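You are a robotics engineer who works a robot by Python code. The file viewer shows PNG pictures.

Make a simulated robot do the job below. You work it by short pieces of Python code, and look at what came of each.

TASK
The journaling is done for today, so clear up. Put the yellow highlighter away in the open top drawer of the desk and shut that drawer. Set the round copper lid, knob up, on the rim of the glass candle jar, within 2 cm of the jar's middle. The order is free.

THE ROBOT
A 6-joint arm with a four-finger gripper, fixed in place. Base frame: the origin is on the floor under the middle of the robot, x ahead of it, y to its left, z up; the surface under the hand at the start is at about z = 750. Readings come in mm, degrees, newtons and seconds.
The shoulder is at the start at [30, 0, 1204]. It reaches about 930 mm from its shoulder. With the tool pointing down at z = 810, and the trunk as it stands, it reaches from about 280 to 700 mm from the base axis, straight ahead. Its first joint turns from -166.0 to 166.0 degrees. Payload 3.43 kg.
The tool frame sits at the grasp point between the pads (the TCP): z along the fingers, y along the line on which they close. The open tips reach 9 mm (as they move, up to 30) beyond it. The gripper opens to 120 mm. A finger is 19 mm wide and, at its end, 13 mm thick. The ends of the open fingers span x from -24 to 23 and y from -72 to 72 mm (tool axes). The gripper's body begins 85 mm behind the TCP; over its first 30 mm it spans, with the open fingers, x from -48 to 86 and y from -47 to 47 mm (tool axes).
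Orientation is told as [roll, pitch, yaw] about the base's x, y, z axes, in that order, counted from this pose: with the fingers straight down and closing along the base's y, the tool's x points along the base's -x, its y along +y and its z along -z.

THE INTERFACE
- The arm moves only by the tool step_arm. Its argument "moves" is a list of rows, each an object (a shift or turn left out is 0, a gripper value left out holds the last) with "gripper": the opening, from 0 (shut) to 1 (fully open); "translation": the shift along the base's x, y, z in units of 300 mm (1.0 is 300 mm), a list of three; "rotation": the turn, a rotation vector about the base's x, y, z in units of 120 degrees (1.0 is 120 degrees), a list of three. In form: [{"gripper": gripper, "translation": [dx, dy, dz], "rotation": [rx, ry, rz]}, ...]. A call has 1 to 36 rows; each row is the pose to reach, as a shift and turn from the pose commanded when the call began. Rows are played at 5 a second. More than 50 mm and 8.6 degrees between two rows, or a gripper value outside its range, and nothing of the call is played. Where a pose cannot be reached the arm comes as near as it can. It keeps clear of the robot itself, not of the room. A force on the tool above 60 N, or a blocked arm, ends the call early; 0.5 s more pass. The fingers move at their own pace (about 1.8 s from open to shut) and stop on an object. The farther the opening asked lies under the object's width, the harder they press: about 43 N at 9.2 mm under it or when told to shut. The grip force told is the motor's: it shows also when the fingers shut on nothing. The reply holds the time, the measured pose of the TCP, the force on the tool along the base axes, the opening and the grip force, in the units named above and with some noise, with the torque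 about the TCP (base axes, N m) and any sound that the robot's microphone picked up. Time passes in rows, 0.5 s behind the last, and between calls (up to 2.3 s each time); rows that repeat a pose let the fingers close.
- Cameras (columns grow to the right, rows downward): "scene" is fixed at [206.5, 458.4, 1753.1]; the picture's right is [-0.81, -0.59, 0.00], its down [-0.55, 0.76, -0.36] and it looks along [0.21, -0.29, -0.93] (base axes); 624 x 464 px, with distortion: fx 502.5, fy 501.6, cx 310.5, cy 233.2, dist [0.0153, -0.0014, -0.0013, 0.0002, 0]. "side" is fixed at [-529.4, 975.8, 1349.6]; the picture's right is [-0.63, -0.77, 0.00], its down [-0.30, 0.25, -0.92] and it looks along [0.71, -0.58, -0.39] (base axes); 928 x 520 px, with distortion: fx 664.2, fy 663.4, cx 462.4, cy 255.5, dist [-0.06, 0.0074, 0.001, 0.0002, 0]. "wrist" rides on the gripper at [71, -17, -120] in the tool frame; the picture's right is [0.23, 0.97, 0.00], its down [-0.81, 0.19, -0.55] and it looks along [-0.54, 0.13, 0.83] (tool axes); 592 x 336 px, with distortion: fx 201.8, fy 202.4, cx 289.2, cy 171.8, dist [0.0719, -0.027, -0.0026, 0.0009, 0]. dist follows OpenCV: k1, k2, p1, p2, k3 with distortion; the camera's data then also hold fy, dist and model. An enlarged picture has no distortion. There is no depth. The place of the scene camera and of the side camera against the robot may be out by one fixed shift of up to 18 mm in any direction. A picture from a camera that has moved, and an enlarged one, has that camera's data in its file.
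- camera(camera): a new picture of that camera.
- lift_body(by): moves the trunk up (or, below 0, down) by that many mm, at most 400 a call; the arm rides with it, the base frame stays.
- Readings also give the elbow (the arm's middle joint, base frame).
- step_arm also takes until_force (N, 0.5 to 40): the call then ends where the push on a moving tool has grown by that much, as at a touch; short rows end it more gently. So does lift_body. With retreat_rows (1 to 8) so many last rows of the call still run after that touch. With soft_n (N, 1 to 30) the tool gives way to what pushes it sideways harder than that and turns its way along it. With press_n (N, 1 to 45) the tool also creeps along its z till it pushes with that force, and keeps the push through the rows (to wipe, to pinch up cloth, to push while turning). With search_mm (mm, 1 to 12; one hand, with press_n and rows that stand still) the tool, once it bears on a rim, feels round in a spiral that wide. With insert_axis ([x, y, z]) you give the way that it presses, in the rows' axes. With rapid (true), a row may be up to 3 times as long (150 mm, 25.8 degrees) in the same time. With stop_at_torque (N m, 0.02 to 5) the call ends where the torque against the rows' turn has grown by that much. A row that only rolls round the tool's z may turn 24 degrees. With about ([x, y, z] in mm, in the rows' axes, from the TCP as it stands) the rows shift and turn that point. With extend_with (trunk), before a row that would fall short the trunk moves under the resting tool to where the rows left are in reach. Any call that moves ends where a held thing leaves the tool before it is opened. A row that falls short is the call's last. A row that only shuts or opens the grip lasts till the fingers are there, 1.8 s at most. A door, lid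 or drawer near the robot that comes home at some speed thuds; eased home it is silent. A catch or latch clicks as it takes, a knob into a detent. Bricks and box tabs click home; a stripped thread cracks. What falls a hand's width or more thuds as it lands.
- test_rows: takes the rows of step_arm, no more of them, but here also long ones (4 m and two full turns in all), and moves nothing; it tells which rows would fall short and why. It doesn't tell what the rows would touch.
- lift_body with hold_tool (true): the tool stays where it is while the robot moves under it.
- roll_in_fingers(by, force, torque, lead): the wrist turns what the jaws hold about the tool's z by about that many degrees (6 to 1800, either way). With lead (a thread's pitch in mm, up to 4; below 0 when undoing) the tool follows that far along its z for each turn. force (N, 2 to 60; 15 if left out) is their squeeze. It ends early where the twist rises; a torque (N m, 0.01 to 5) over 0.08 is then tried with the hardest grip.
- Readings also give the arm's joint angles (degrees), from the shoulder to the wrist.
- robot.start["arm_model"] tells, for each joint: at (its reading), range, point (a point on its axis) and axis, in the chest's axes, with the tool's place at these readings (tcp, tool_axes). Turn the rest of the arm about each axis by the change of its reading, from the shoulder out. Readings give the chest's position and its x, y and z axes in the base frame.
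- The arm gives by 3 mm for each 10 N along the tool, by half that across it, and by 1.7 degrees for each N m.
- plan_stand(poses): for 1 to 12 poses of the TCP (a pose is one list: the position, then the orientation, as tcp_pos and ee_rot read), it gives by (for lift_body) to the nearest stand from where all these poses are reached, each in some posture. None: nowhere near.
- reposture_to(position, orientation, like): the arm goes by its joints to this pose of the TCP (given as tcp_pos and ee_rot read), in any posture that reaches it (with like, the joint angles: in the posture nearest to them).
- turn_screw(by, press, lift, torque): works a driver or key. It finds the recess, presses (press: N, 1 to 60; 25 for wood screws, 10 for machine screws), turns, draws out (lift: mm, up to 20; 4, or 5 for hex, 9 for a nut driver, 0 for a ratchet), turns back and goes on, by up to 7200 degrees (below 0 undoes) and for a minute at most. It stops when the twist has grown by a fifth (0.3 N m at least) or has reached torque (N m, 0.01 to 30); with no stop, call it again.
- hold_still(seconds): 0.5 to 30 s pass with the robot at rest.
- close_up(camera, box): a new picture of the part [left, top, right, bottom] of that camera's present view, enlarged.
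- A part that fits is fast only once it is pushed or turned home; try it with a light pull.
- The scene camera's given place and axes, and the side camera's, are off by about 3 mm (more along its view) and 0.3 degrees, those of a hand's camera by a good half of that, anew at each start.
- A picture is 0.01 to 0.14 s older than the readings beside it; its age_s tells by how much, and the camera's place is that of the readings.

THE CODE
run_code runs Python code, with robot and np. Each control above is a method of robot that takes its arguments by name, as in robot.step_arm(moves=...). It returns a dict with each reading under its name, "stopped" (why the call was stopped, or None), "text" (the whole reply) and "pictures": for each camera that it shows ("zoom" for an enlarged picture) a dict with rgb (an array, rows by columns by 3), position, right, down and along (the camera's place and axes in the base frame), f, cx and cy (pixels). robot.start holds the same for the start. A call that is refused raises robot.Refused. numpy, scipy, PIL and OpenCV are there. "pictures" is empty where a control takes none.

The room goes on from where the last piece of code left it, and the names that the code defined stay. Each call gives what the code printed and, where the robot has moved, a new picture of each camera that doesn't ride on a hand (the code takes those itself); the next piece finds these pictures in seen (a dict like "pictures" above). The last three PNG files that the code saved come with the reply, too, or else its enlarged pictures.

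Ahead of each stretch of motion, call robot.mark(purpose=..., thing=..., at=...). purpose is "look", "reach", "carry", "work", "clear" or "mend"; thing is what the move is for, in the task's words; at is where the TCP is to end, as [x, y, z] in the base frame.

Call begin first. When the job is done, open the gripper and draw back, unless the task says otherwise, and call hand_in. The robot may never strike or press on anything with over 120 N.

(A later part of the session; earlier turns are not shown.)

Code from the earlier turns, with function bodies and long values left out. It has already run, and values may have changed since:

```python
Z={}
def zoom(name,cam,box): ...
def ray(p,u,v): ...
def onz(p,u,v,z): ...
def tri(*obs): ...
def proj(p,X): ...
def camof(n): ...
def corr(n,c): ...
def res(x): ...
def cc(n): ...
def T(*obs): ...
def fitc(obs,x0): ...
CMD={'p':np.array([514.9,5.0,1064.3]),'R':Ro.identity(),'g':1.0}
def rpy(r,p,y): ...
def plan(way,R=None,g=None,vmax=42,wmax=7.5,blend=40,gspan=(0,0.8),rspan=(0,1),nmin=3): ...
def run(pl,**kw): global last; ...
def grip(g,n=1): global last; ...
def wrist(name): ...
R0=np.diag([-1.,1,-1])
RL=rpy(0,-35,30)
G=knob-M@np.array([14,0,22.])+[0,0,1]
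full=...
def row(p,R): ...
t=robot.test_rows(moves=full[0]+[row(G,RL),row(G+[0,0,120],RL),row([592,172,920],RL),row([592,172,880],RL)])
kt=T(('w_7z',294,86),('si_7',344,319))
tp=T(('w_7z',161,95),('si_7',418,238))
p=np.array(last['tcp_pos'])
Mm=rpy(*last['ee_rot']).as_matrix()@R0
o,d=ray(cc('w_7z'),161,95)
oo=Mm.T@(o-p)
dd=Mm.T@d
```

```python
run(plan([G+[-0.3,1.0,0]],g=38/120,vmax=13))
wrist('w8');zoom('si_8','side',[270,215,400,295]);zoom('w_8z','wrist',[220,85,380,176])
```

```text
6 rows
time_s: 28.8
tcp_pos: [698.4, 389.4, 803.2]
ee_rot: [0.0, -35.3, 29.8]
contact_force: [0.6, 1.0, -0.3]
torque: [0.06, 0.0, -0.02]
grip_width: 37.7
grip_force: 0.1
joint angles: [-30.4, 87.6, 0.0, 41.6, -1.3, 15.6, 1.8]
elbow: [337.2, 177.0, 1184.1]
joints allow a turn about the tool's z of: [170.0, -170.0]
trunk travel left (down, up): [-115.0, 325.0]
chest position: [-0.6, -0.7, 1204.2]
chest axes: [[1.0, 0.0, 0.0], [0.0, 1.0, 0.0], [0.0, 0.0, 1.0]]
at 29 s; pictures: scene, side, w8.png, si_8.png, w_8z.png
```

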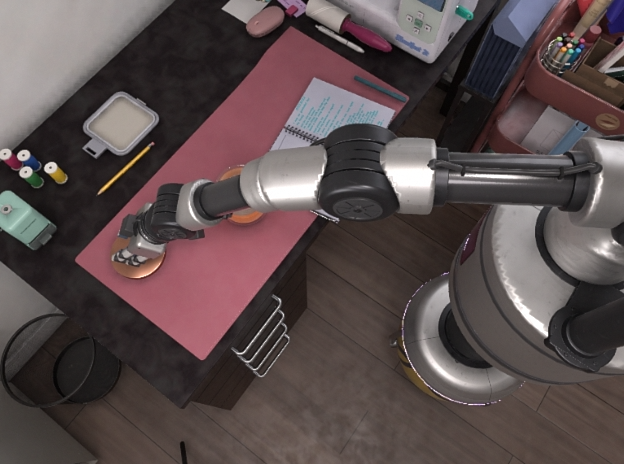

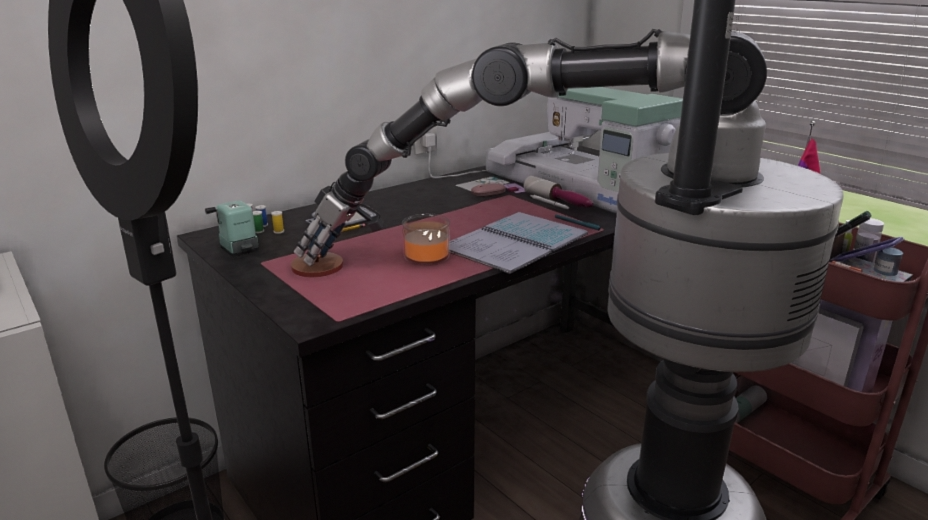

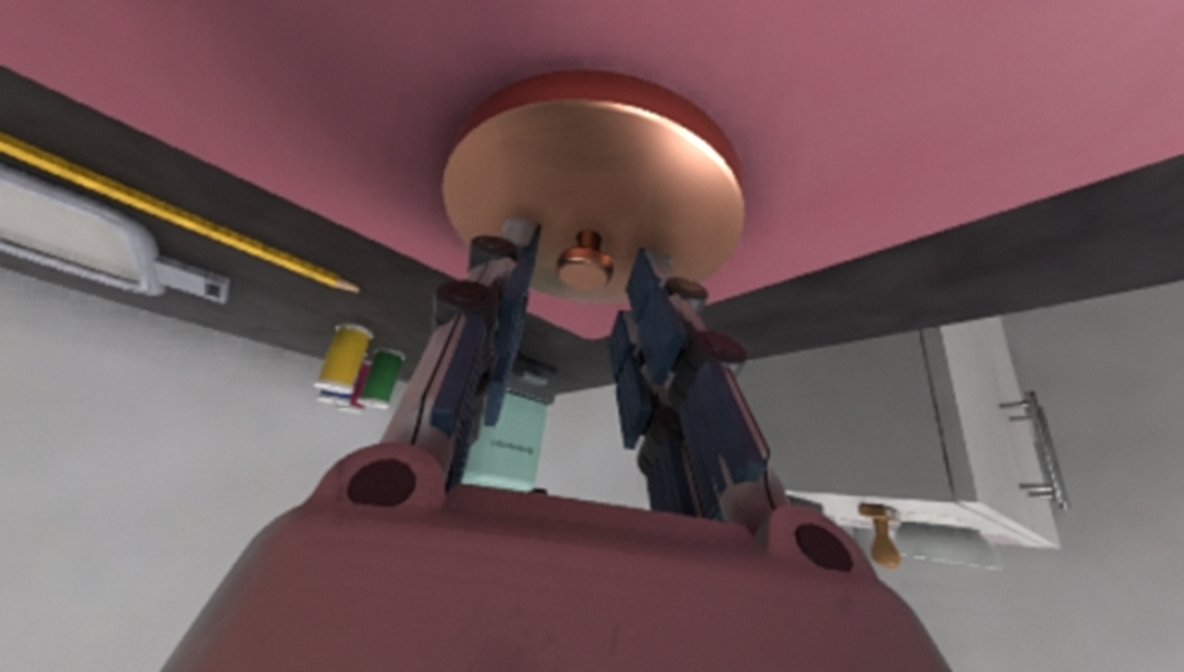

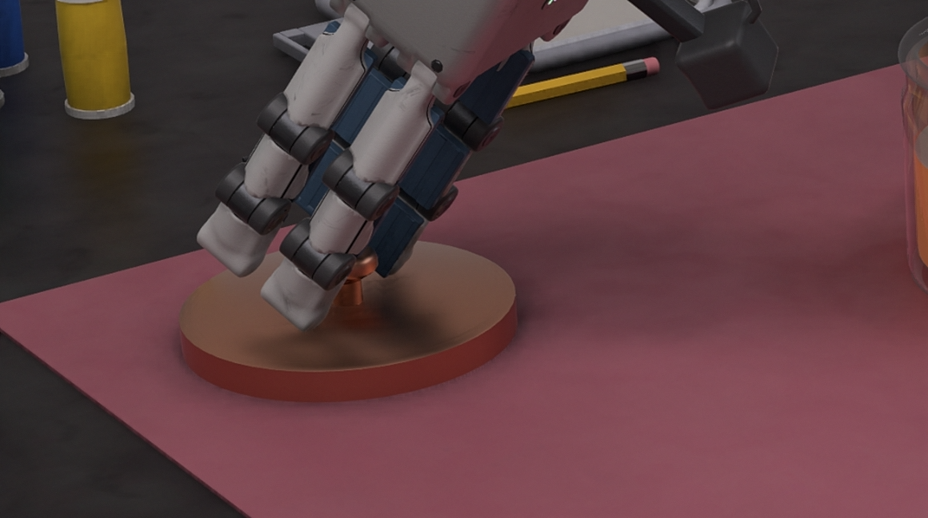

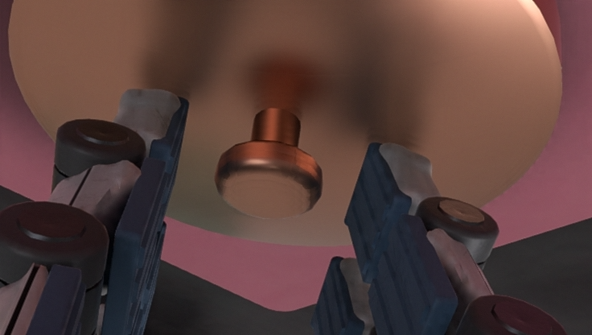

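```python
grip(14.5/120)
wrist('w9');zoom('si_9','side',[270,215,400,295]);zoom('w_9z','wrist',[220,85,380,176])
```

```text
time_s: 30.0
tcp_pos: [697.9, 389.3, 803.2]
ee_rot: [0.0, -35.3, 29.7]
contact_force: [0.4, 0.7, -0.4]
mean force: [-0.13, -0.08, -0.16]
torque: [-0.01, -0.02, -0.02]
grip_width: 20.7
grip_force: 24.4
joint angles: [-30.4, 87.5, 0.0, 41.8, -1.5, 15.4, 2.0]
elbow: [336.8, 177.6, 1185.4]
joints allow a turn about the tool's z of: [170.0, -170.0]
trunk travel left (down, up): [-115.0, 325.0]
chest position: [-0.6, -0.7, 1204.2]
chest axes: [[1.0, 0.0, 0.0], [0.0, 1.0, 0.0], [0.0, 0.0, 1.0]]
at 30 s; pictures: scene, side, w9.png, si_9.png, w_9z.png
```

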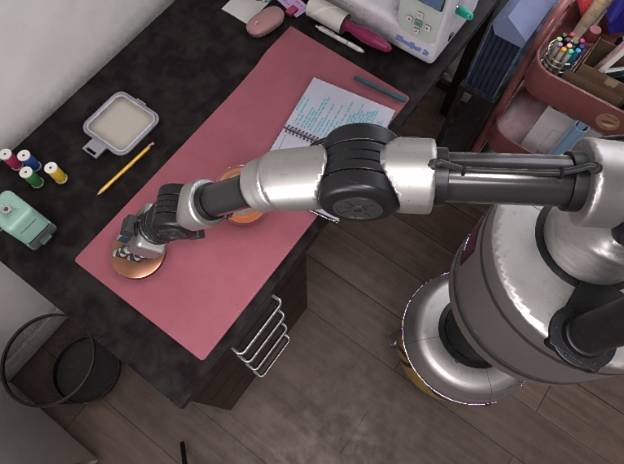

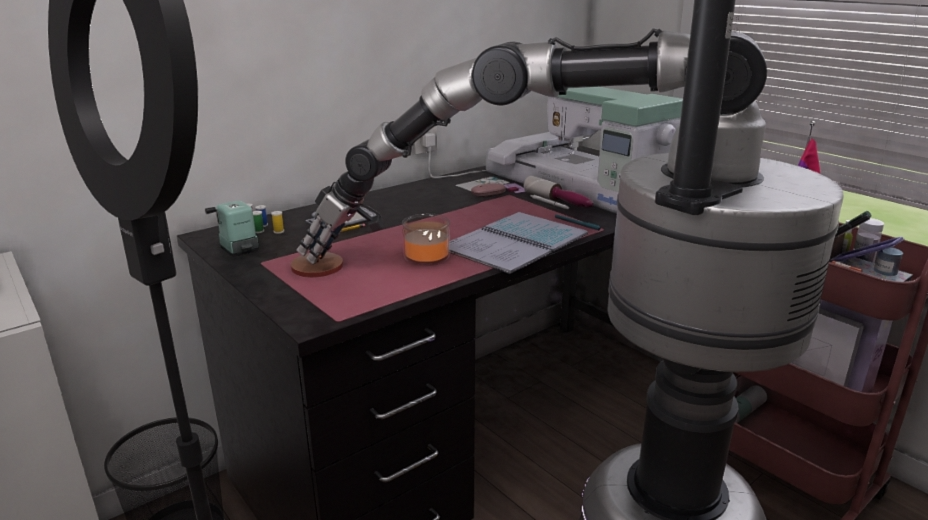

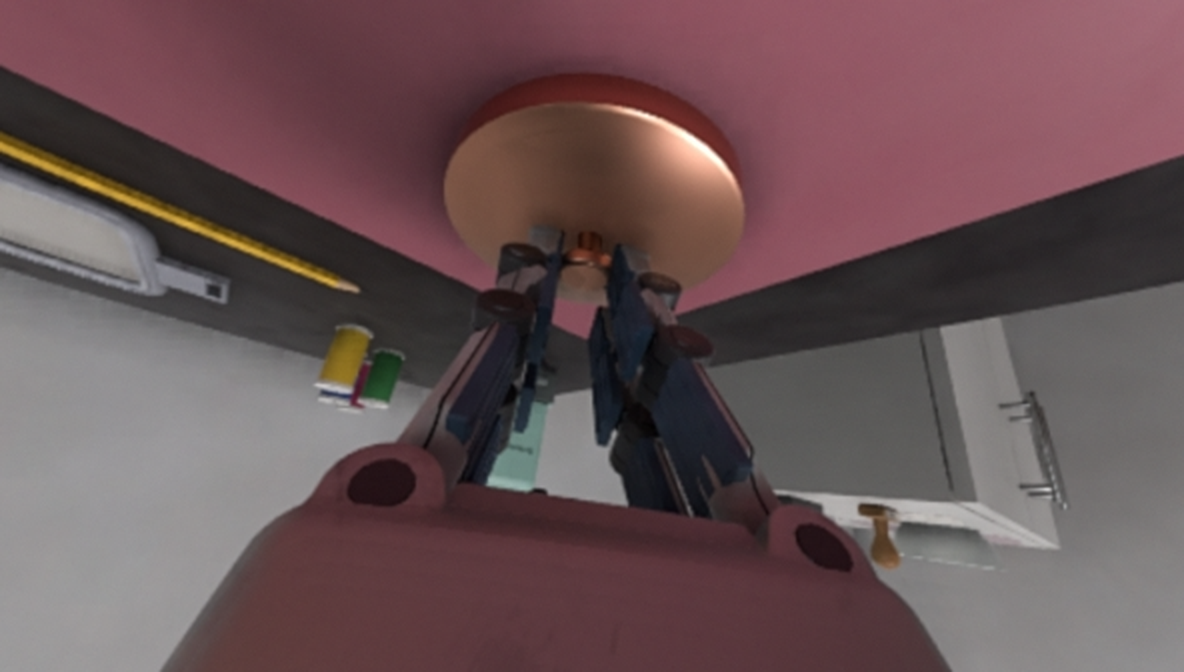

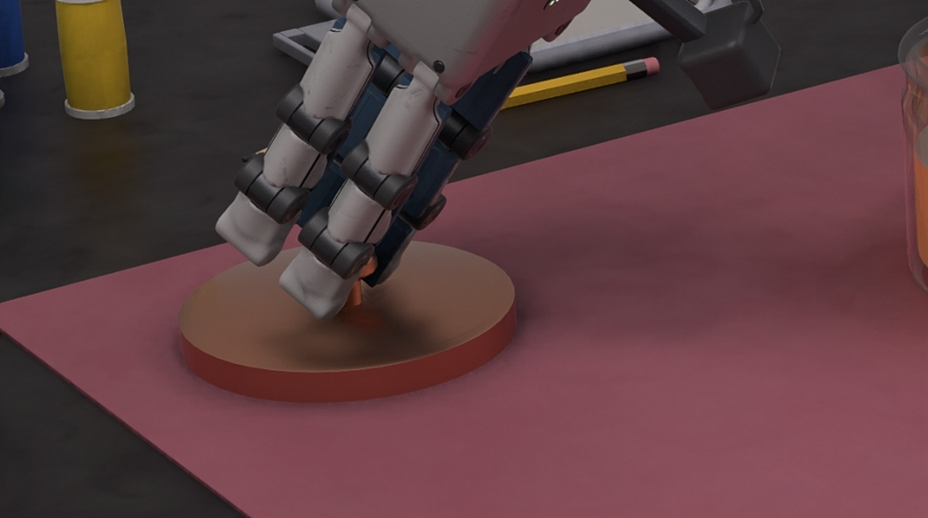

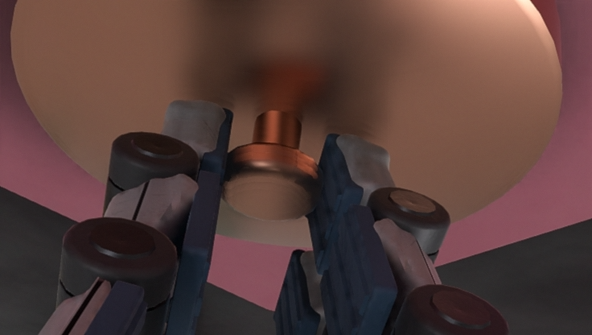

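```python
pl=plan([[694,388,930],[591.3,171.8,930],[591.3,171.8,903]],blend=70,vmax=32)
t=robot.test_rows(moves=pl[0]);print(t['text'])
if 'every row' in t['text']:
    robot.mark(purpose='carry',thing='round copper lid',at=[591.3,171.5,886])
    run(pl)
    wrist('w10');zoom('si_10','side',[360,180,500,270]);zoom('sc_10','scene',[185,140,295,230])
```

```text
every row is in reach
14 rows
time_s: 33.5
tcp_pos: [591.3, 172.5, 902.3]
ee_rot: [0.0, -35.1, 30.1]
contact_force: [0.6, 0.5, -0.8]
torque: [0.02, -0.03, 0.01]
grip_width: 20.7
grip_force: 23.4
joint angles: [-12.9, 51.0, 0.0, 108.1, 142.5, 16.1, -157.8]
elbow: [321.3, 65.3, 1401.7]
joints allow a turn about the tool's z of: [330.0, -10.0]
trunk travel left (down, up): [-115.0, 325.0]
chest position: [-0.7, -0.8, 1204.2]
chest axes: [[1.0, 0.0, 0.0], [0.0, 1.0, 0.0001], [0.0, -0.0001, 1.0]]
at 33 s; pictures: scene, side, w10.png, si_10.png, sc_10.png
```

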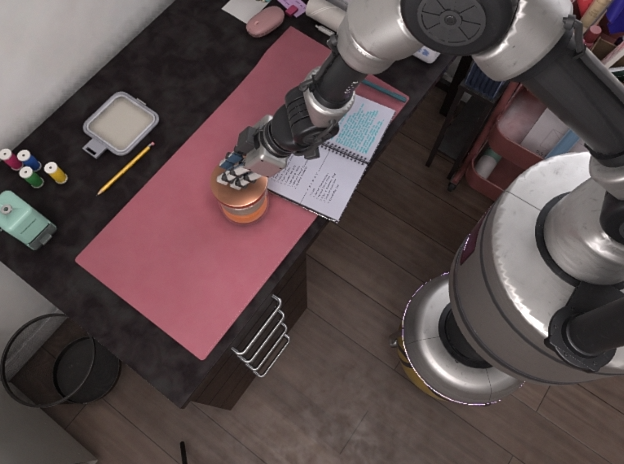

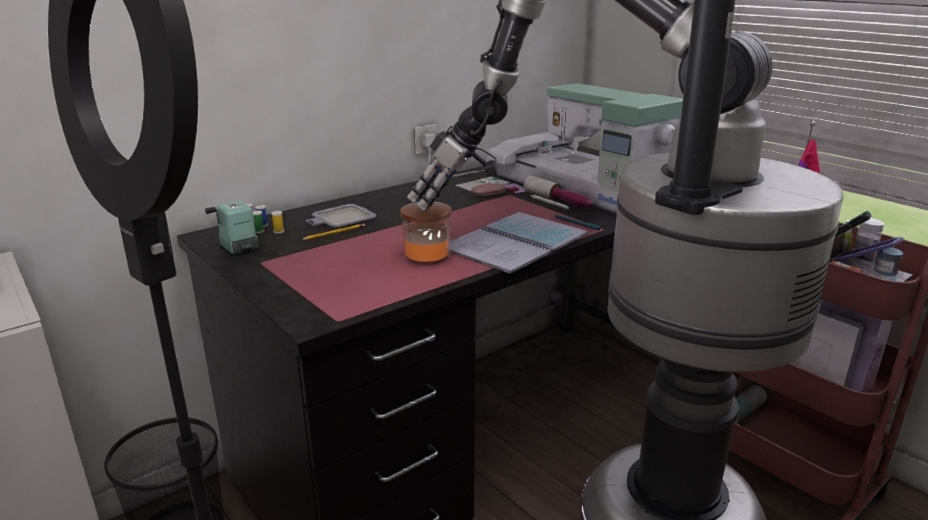

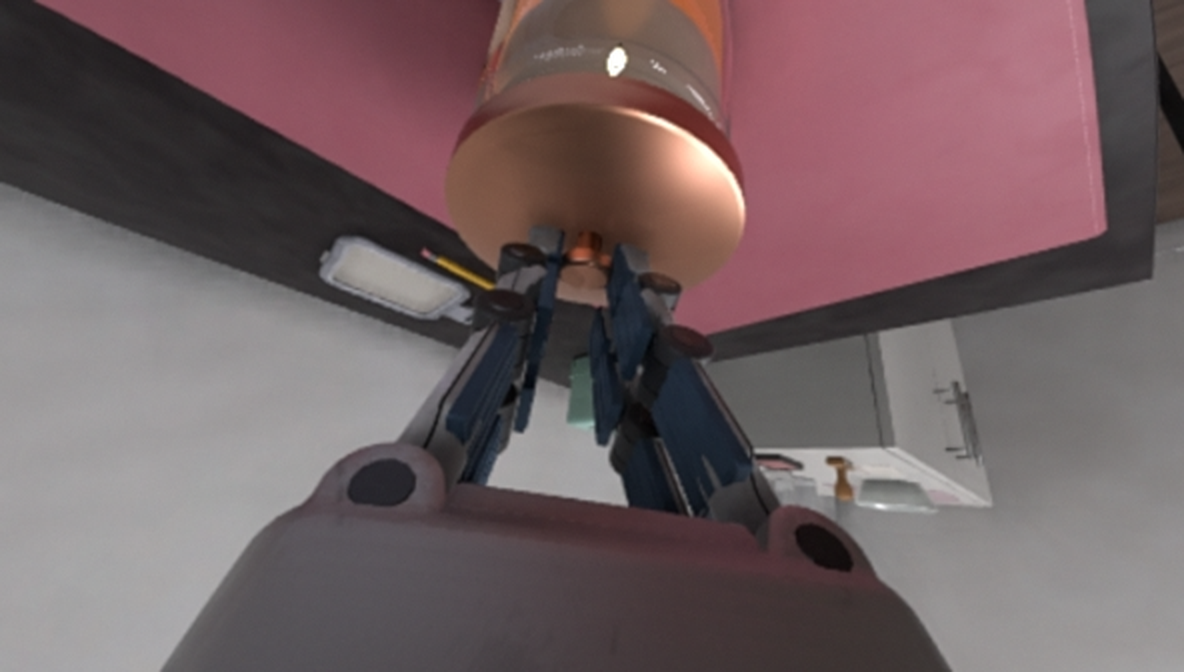

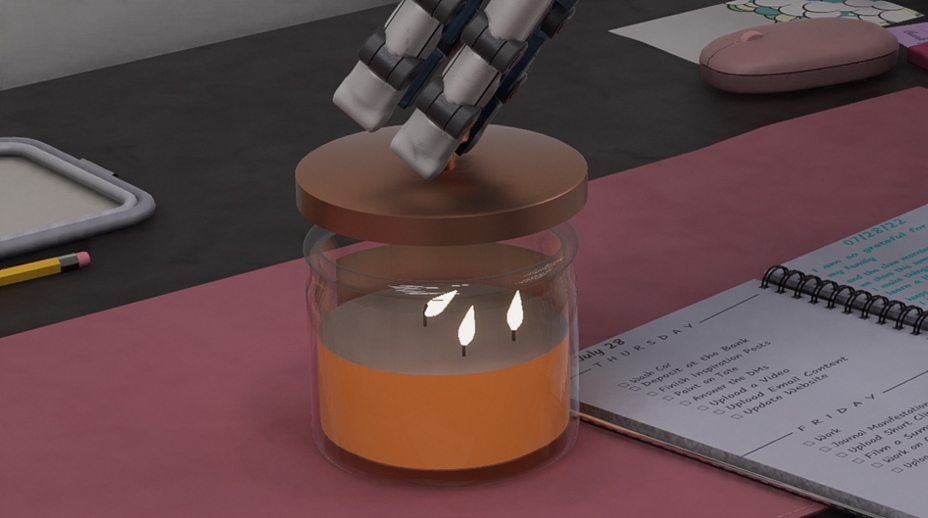

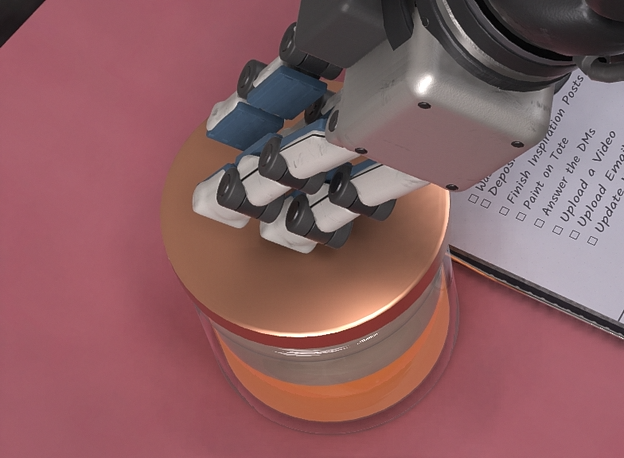

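```python
L=fitc({'sc_10':[(160,208),(449,203),(300,336),(390,307),(181,148),(200,303)],'si_10':[(296,176),(588,168),(440,218),(520,209),(350,208)]},[593,172,860,55]);print(L)
e=np.array([593.1,172.1])-L[0][:2];print(e)
if np.abs(e).max()<5:
    run(plan([CMD['p']+[e[0],e[1],-8],CMD['p']+[e[0],e[1],-30]],vmax=4,blend=4),until_force=4)
    wrist('w11');zoom('si_11','side',[360,180,500,270]);zoom('sc_11','scene',[185,140,295,230])
```

```text
(array([591.98, 172.19, 862.95,  55.4 ]), array([ 0.1,  0.1, -0.3, -0.2, -0.3,  0.4,  0.2,  0. ,  0.3, -0. , -0.4]))
[ 1.12 -0.09]
10 rows
time_s: 36.2
tcp_pos: [593.4, 171.8, 876.6]
ee_rot: [0.0, -35.1, 30.1]
contact_force: [-0.7, 0.6, 0.9]
torque: [0.01, -0.03, -0.01]
grip_width: 20.7
grip_force: 24.2
joint angles: [-12.8, 55.0, 0.0, 106.2, 146.4, 17.9, -162.0]
elbow: [332.7, 68.3, 1380.5]
joints allow a turn about the tool's z of: [330.0, -10.0]
trunk travel left (down, up): [-115.0, 325.0]
chest position: [-0.6, -0.7, 1204.2]
chest axes: [[1.0, 0.0, 0.0], [0.0, 1.0, 0.0], [0.0, 0.0, 1.0]]
stopped in row 10: the force on the tool changed by as much as was asked; the commanded pose now lies on the row's line, as far along as the tool got
at 36 s; pictures: scene, side, w11.png, si_11.png, sc_11.png
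```

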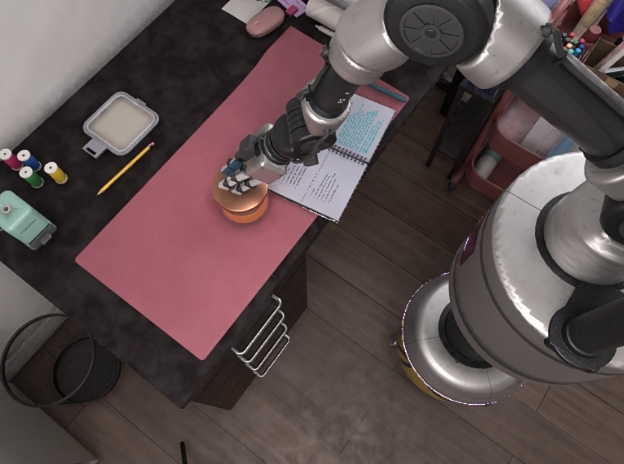

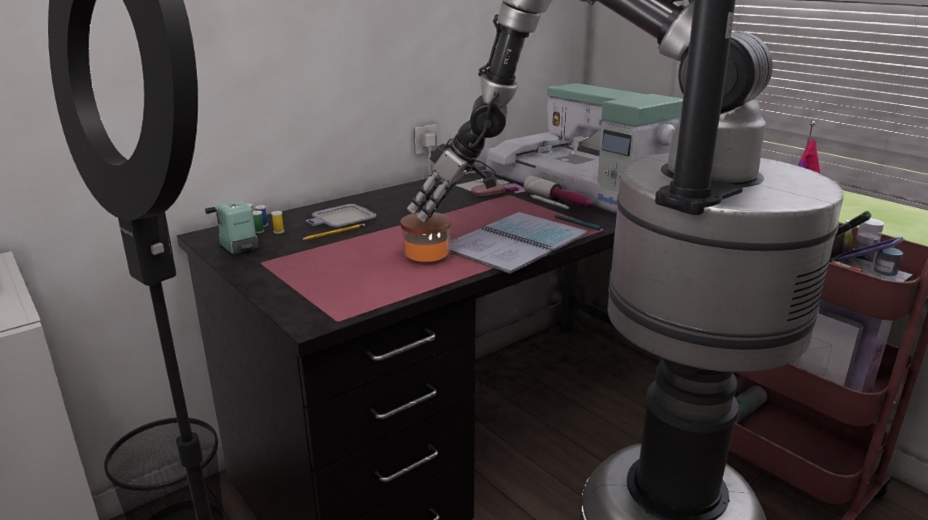

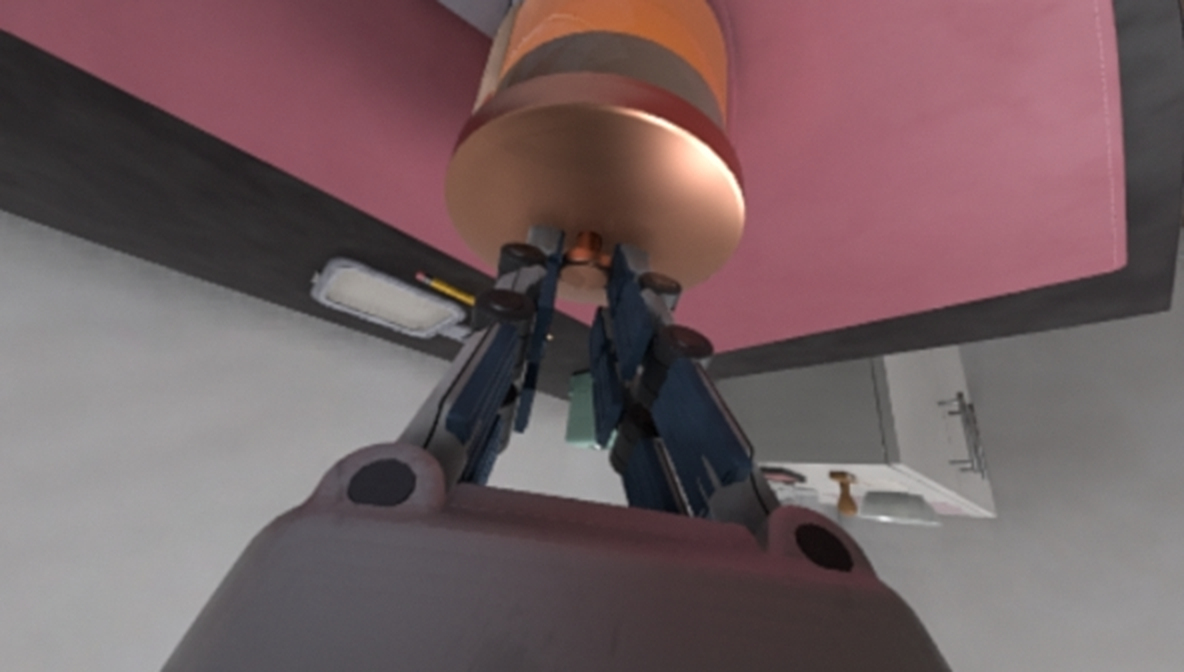

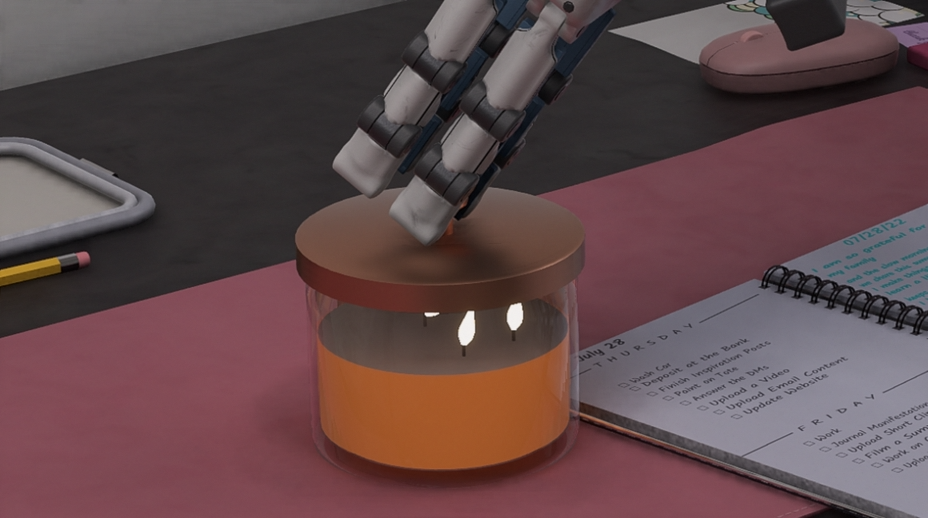

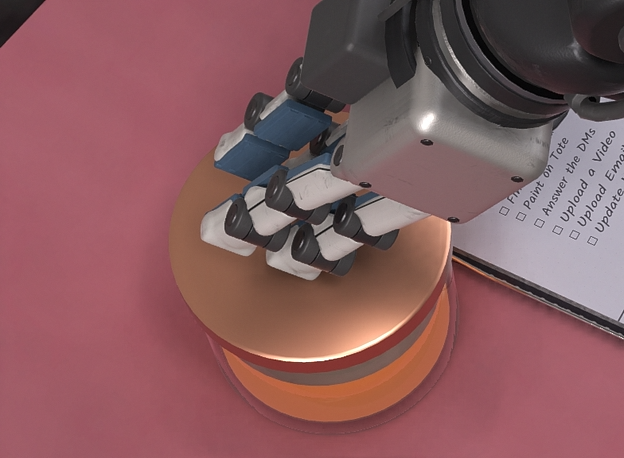

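```python
CMD['R']=RL;CMD['g']=42/120
end=CMD['p']+[-45,-22,115]
pl=plan([CMD['p']+[-8,-4,40],end],g=1.0,vmax=28,gspan=(0.15,1))
t=robot.test_rows(moves=pl[0]);print(t['text'])
if 'every row' in t['text']:
    robot.mark(purpose='clear',thing='round copper lid',at=[float(x) for x in end])
    grip(42/120)
    run(pl)
    zoom('si_12','side',[360,190,500,280]);zoom('sc_12','scene',[185,140,295,230]);zoom('si_13','side',[270,280,530,440])
```

```text
every row is in reach
time_s: 36.9
tcp_pos: [593.4, 171.8, 876.5]
ee_rot: [0.0, -35.1, 30.1]
contact_force: [0.8, -0.4, 0.6]
mean force: [0.01, -0.08, 0.04]
torque: [0.0, -0.02, 0.03]
grip_width: 41.7
grip_force: 0.1
joint angles: [-12.8, 55.0, 0.0, 106.2, 146.4, 17.9, -162.0]
elbow: [332.7, 68.3, 1380.5]
joints allow a turn about the tool's z of: [330.0, -10.0]
trunk travel left (down, up): [-115.0, 325.0]
chest position: [-0.6, -0.7, 1204.2]
chest axes: [[1.0, 0.0, 0.0], [0.0, 1.0, 0.0], [0.0, 0.0, 1.0]]
7 rows
time_s: 38.7
tcp_pos: [546.8, 148.4, 991.4]
ee_rot: [-0.3, -35.2, 30.1]
contact_force: [-1.1, -0.6, 0.7]
torque: [-0.02, 0.03, 0.02]
grip_width: 119.7
grip_force: 0.1
joint angles: [-11.3, 34.5, 0.0, 120.8, 130.6, 13.8, -147.0]
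elbow: [255.2, 44.9, 1469.5]
joints allow a turn about the tool's z of: [320.0, -30.0]
trunk travel left (down, up): [-115.0, 325.0]
chest position: [-0.7, -0.8, 1204.2]
chest axes: [[1.0, 0.0, 0.0001], [0.0, 1.0, 0.0001], [-0.0001, -0.0001, 1.0]]
at 39 s; pictures: scene, side, si_12.png, sc_12.png, si_13.png
```

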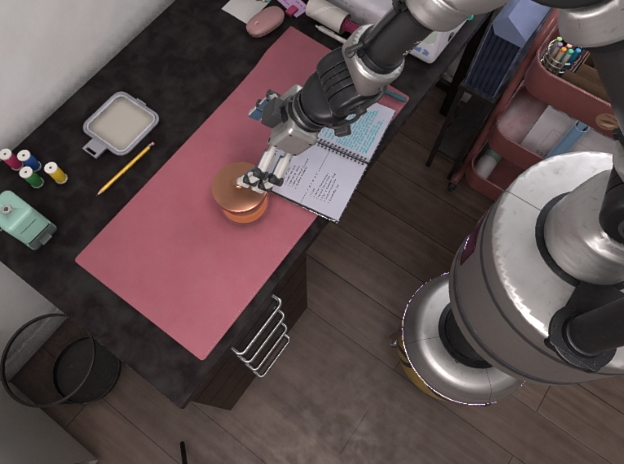

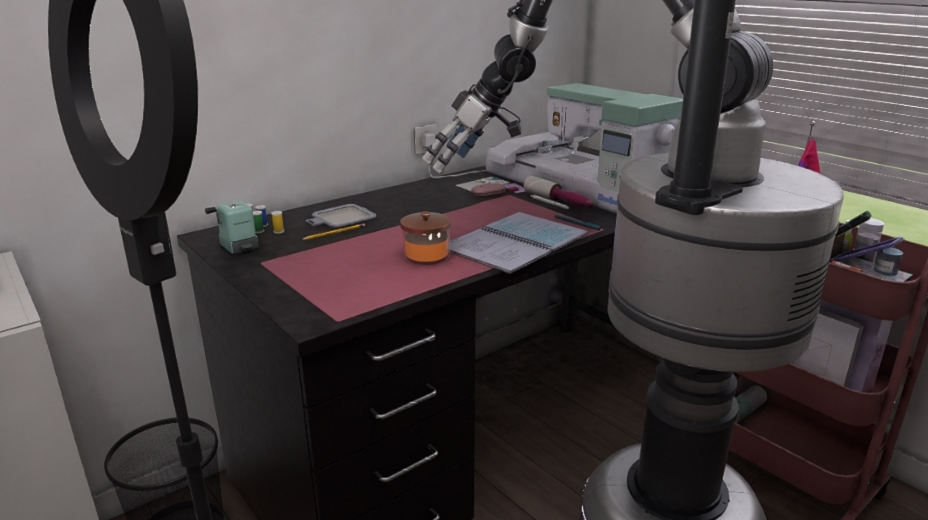

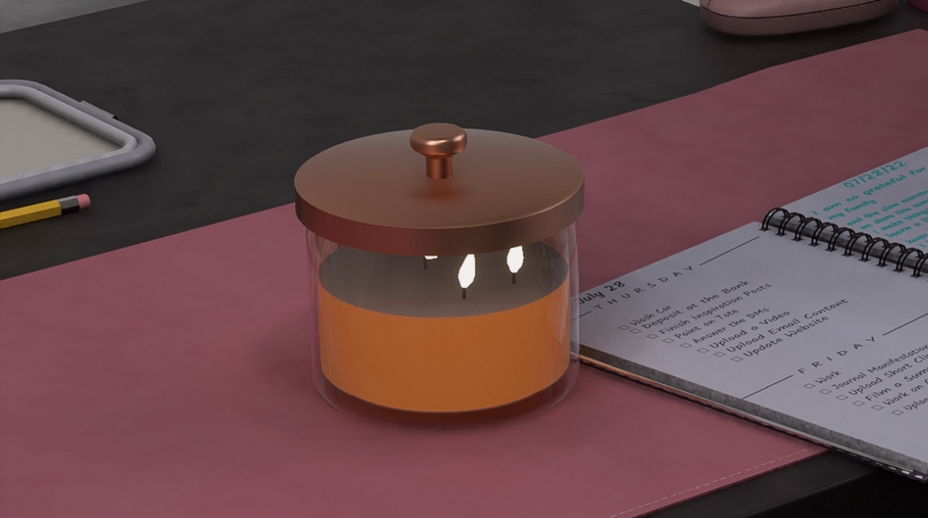

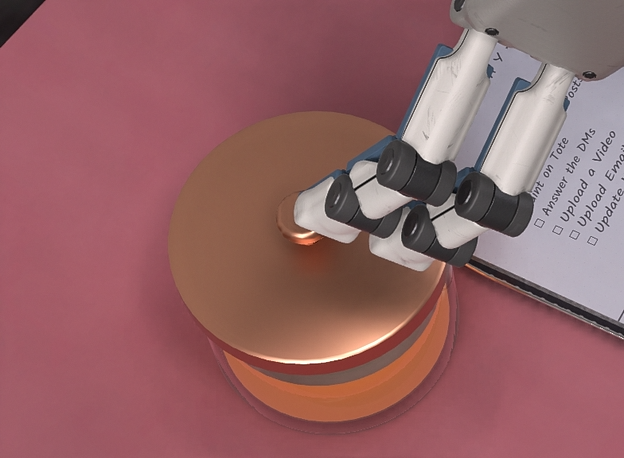

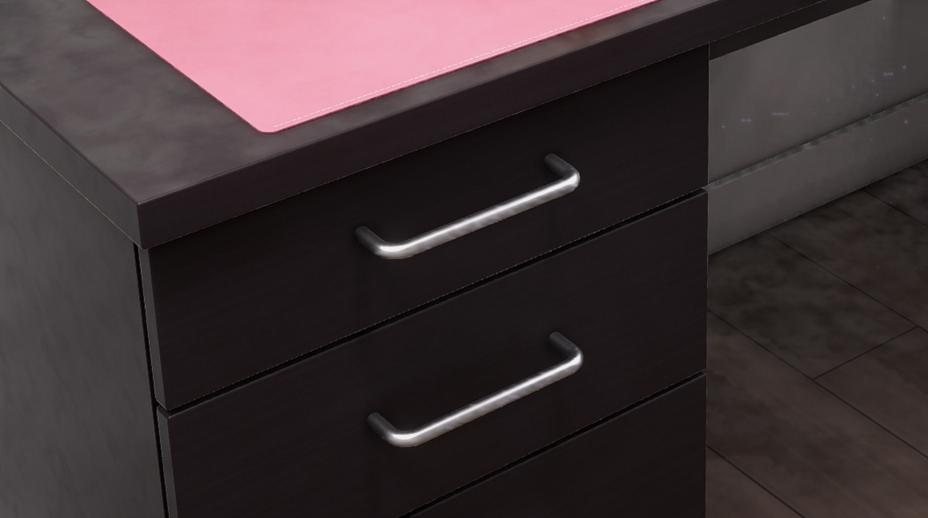

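```python
L=fitc({'sc_12':[(168,240),(315,111),(303,362),(390,331),(210,152),(205,327)],'si_12':[(295,184),(584,174),(440,227),(520,218),(350,217)]},[593,172,840,55]);print(L,'offset',L[0][:2]-[593.1,172.1])
print(robot.hold_still(seconds=4)['text'])
zoom('si_14','side',[360,190,500,280])
```

```text
(array([594.75, 172.19, 835.75,  55.11]), array([ 0.1, -0.2,  0.3, -0.9, -0.3,  0.5,  0.3,  0.3, -0. ,  0.7, -0.7])) offset [1.65 0.09]
time_s: 42.7
tcp_pos: [547.0, 148.7, 990.9]
ee_rot: [-0.3, -35.2, 30.1]
contact_force: [-0.6, 0.2, -0.1]
mean force: [0.04, -0.11, 0.01]
torque: [-0.03, -0.04, -0.01]
grip_width: 119.7
grip_force: 0.1
joint angles: [-11.3, 34.6, 0.0, 120.7, 130.5, 13.8, -147.0]
elbow: [258.2, 45.8, 1474.8]
trunk travel left (down, up): [-115.0, 325.0]
chest position: [-0.6, -0.7, 1204.2]
chest axes: [[1.0, 0.0, 0.0], [0.0, 1.0, 0.0], [0.0, 0.0, 1.0]]
at 43 s; pictures: scene, side, si_14.png
```

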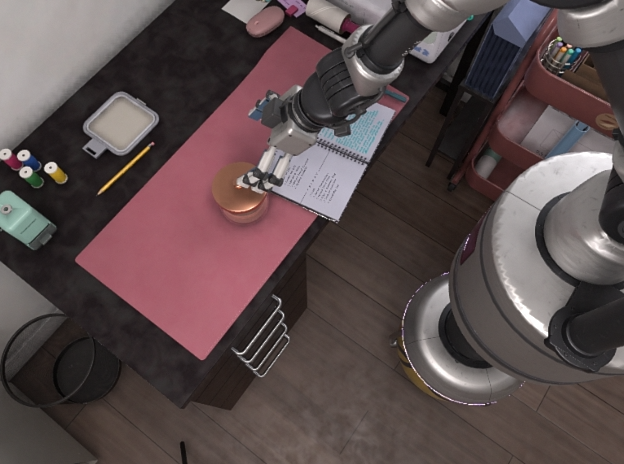

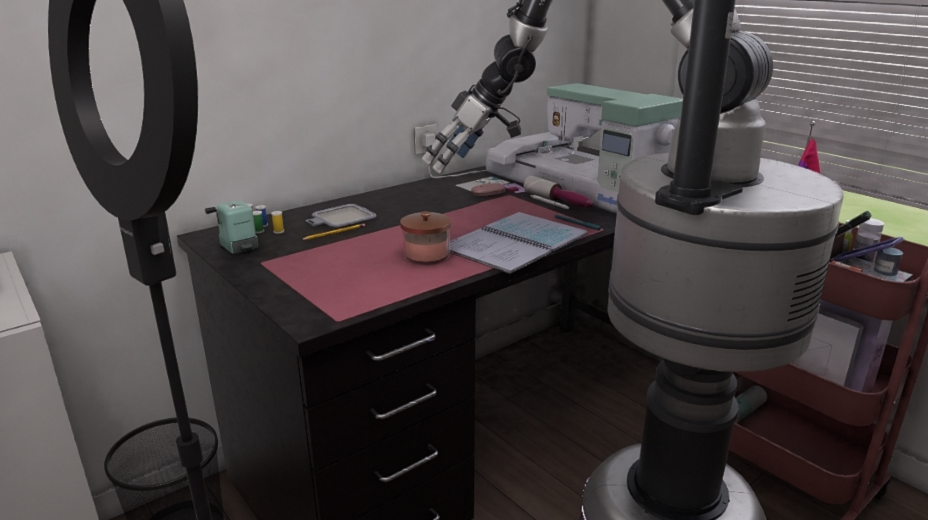

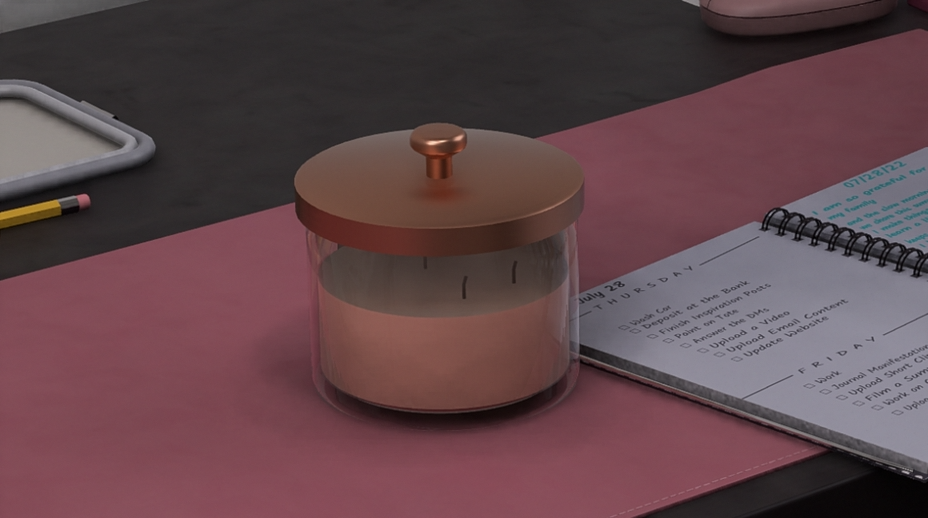

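Request:
hand_in()

```text
Handed in.
```

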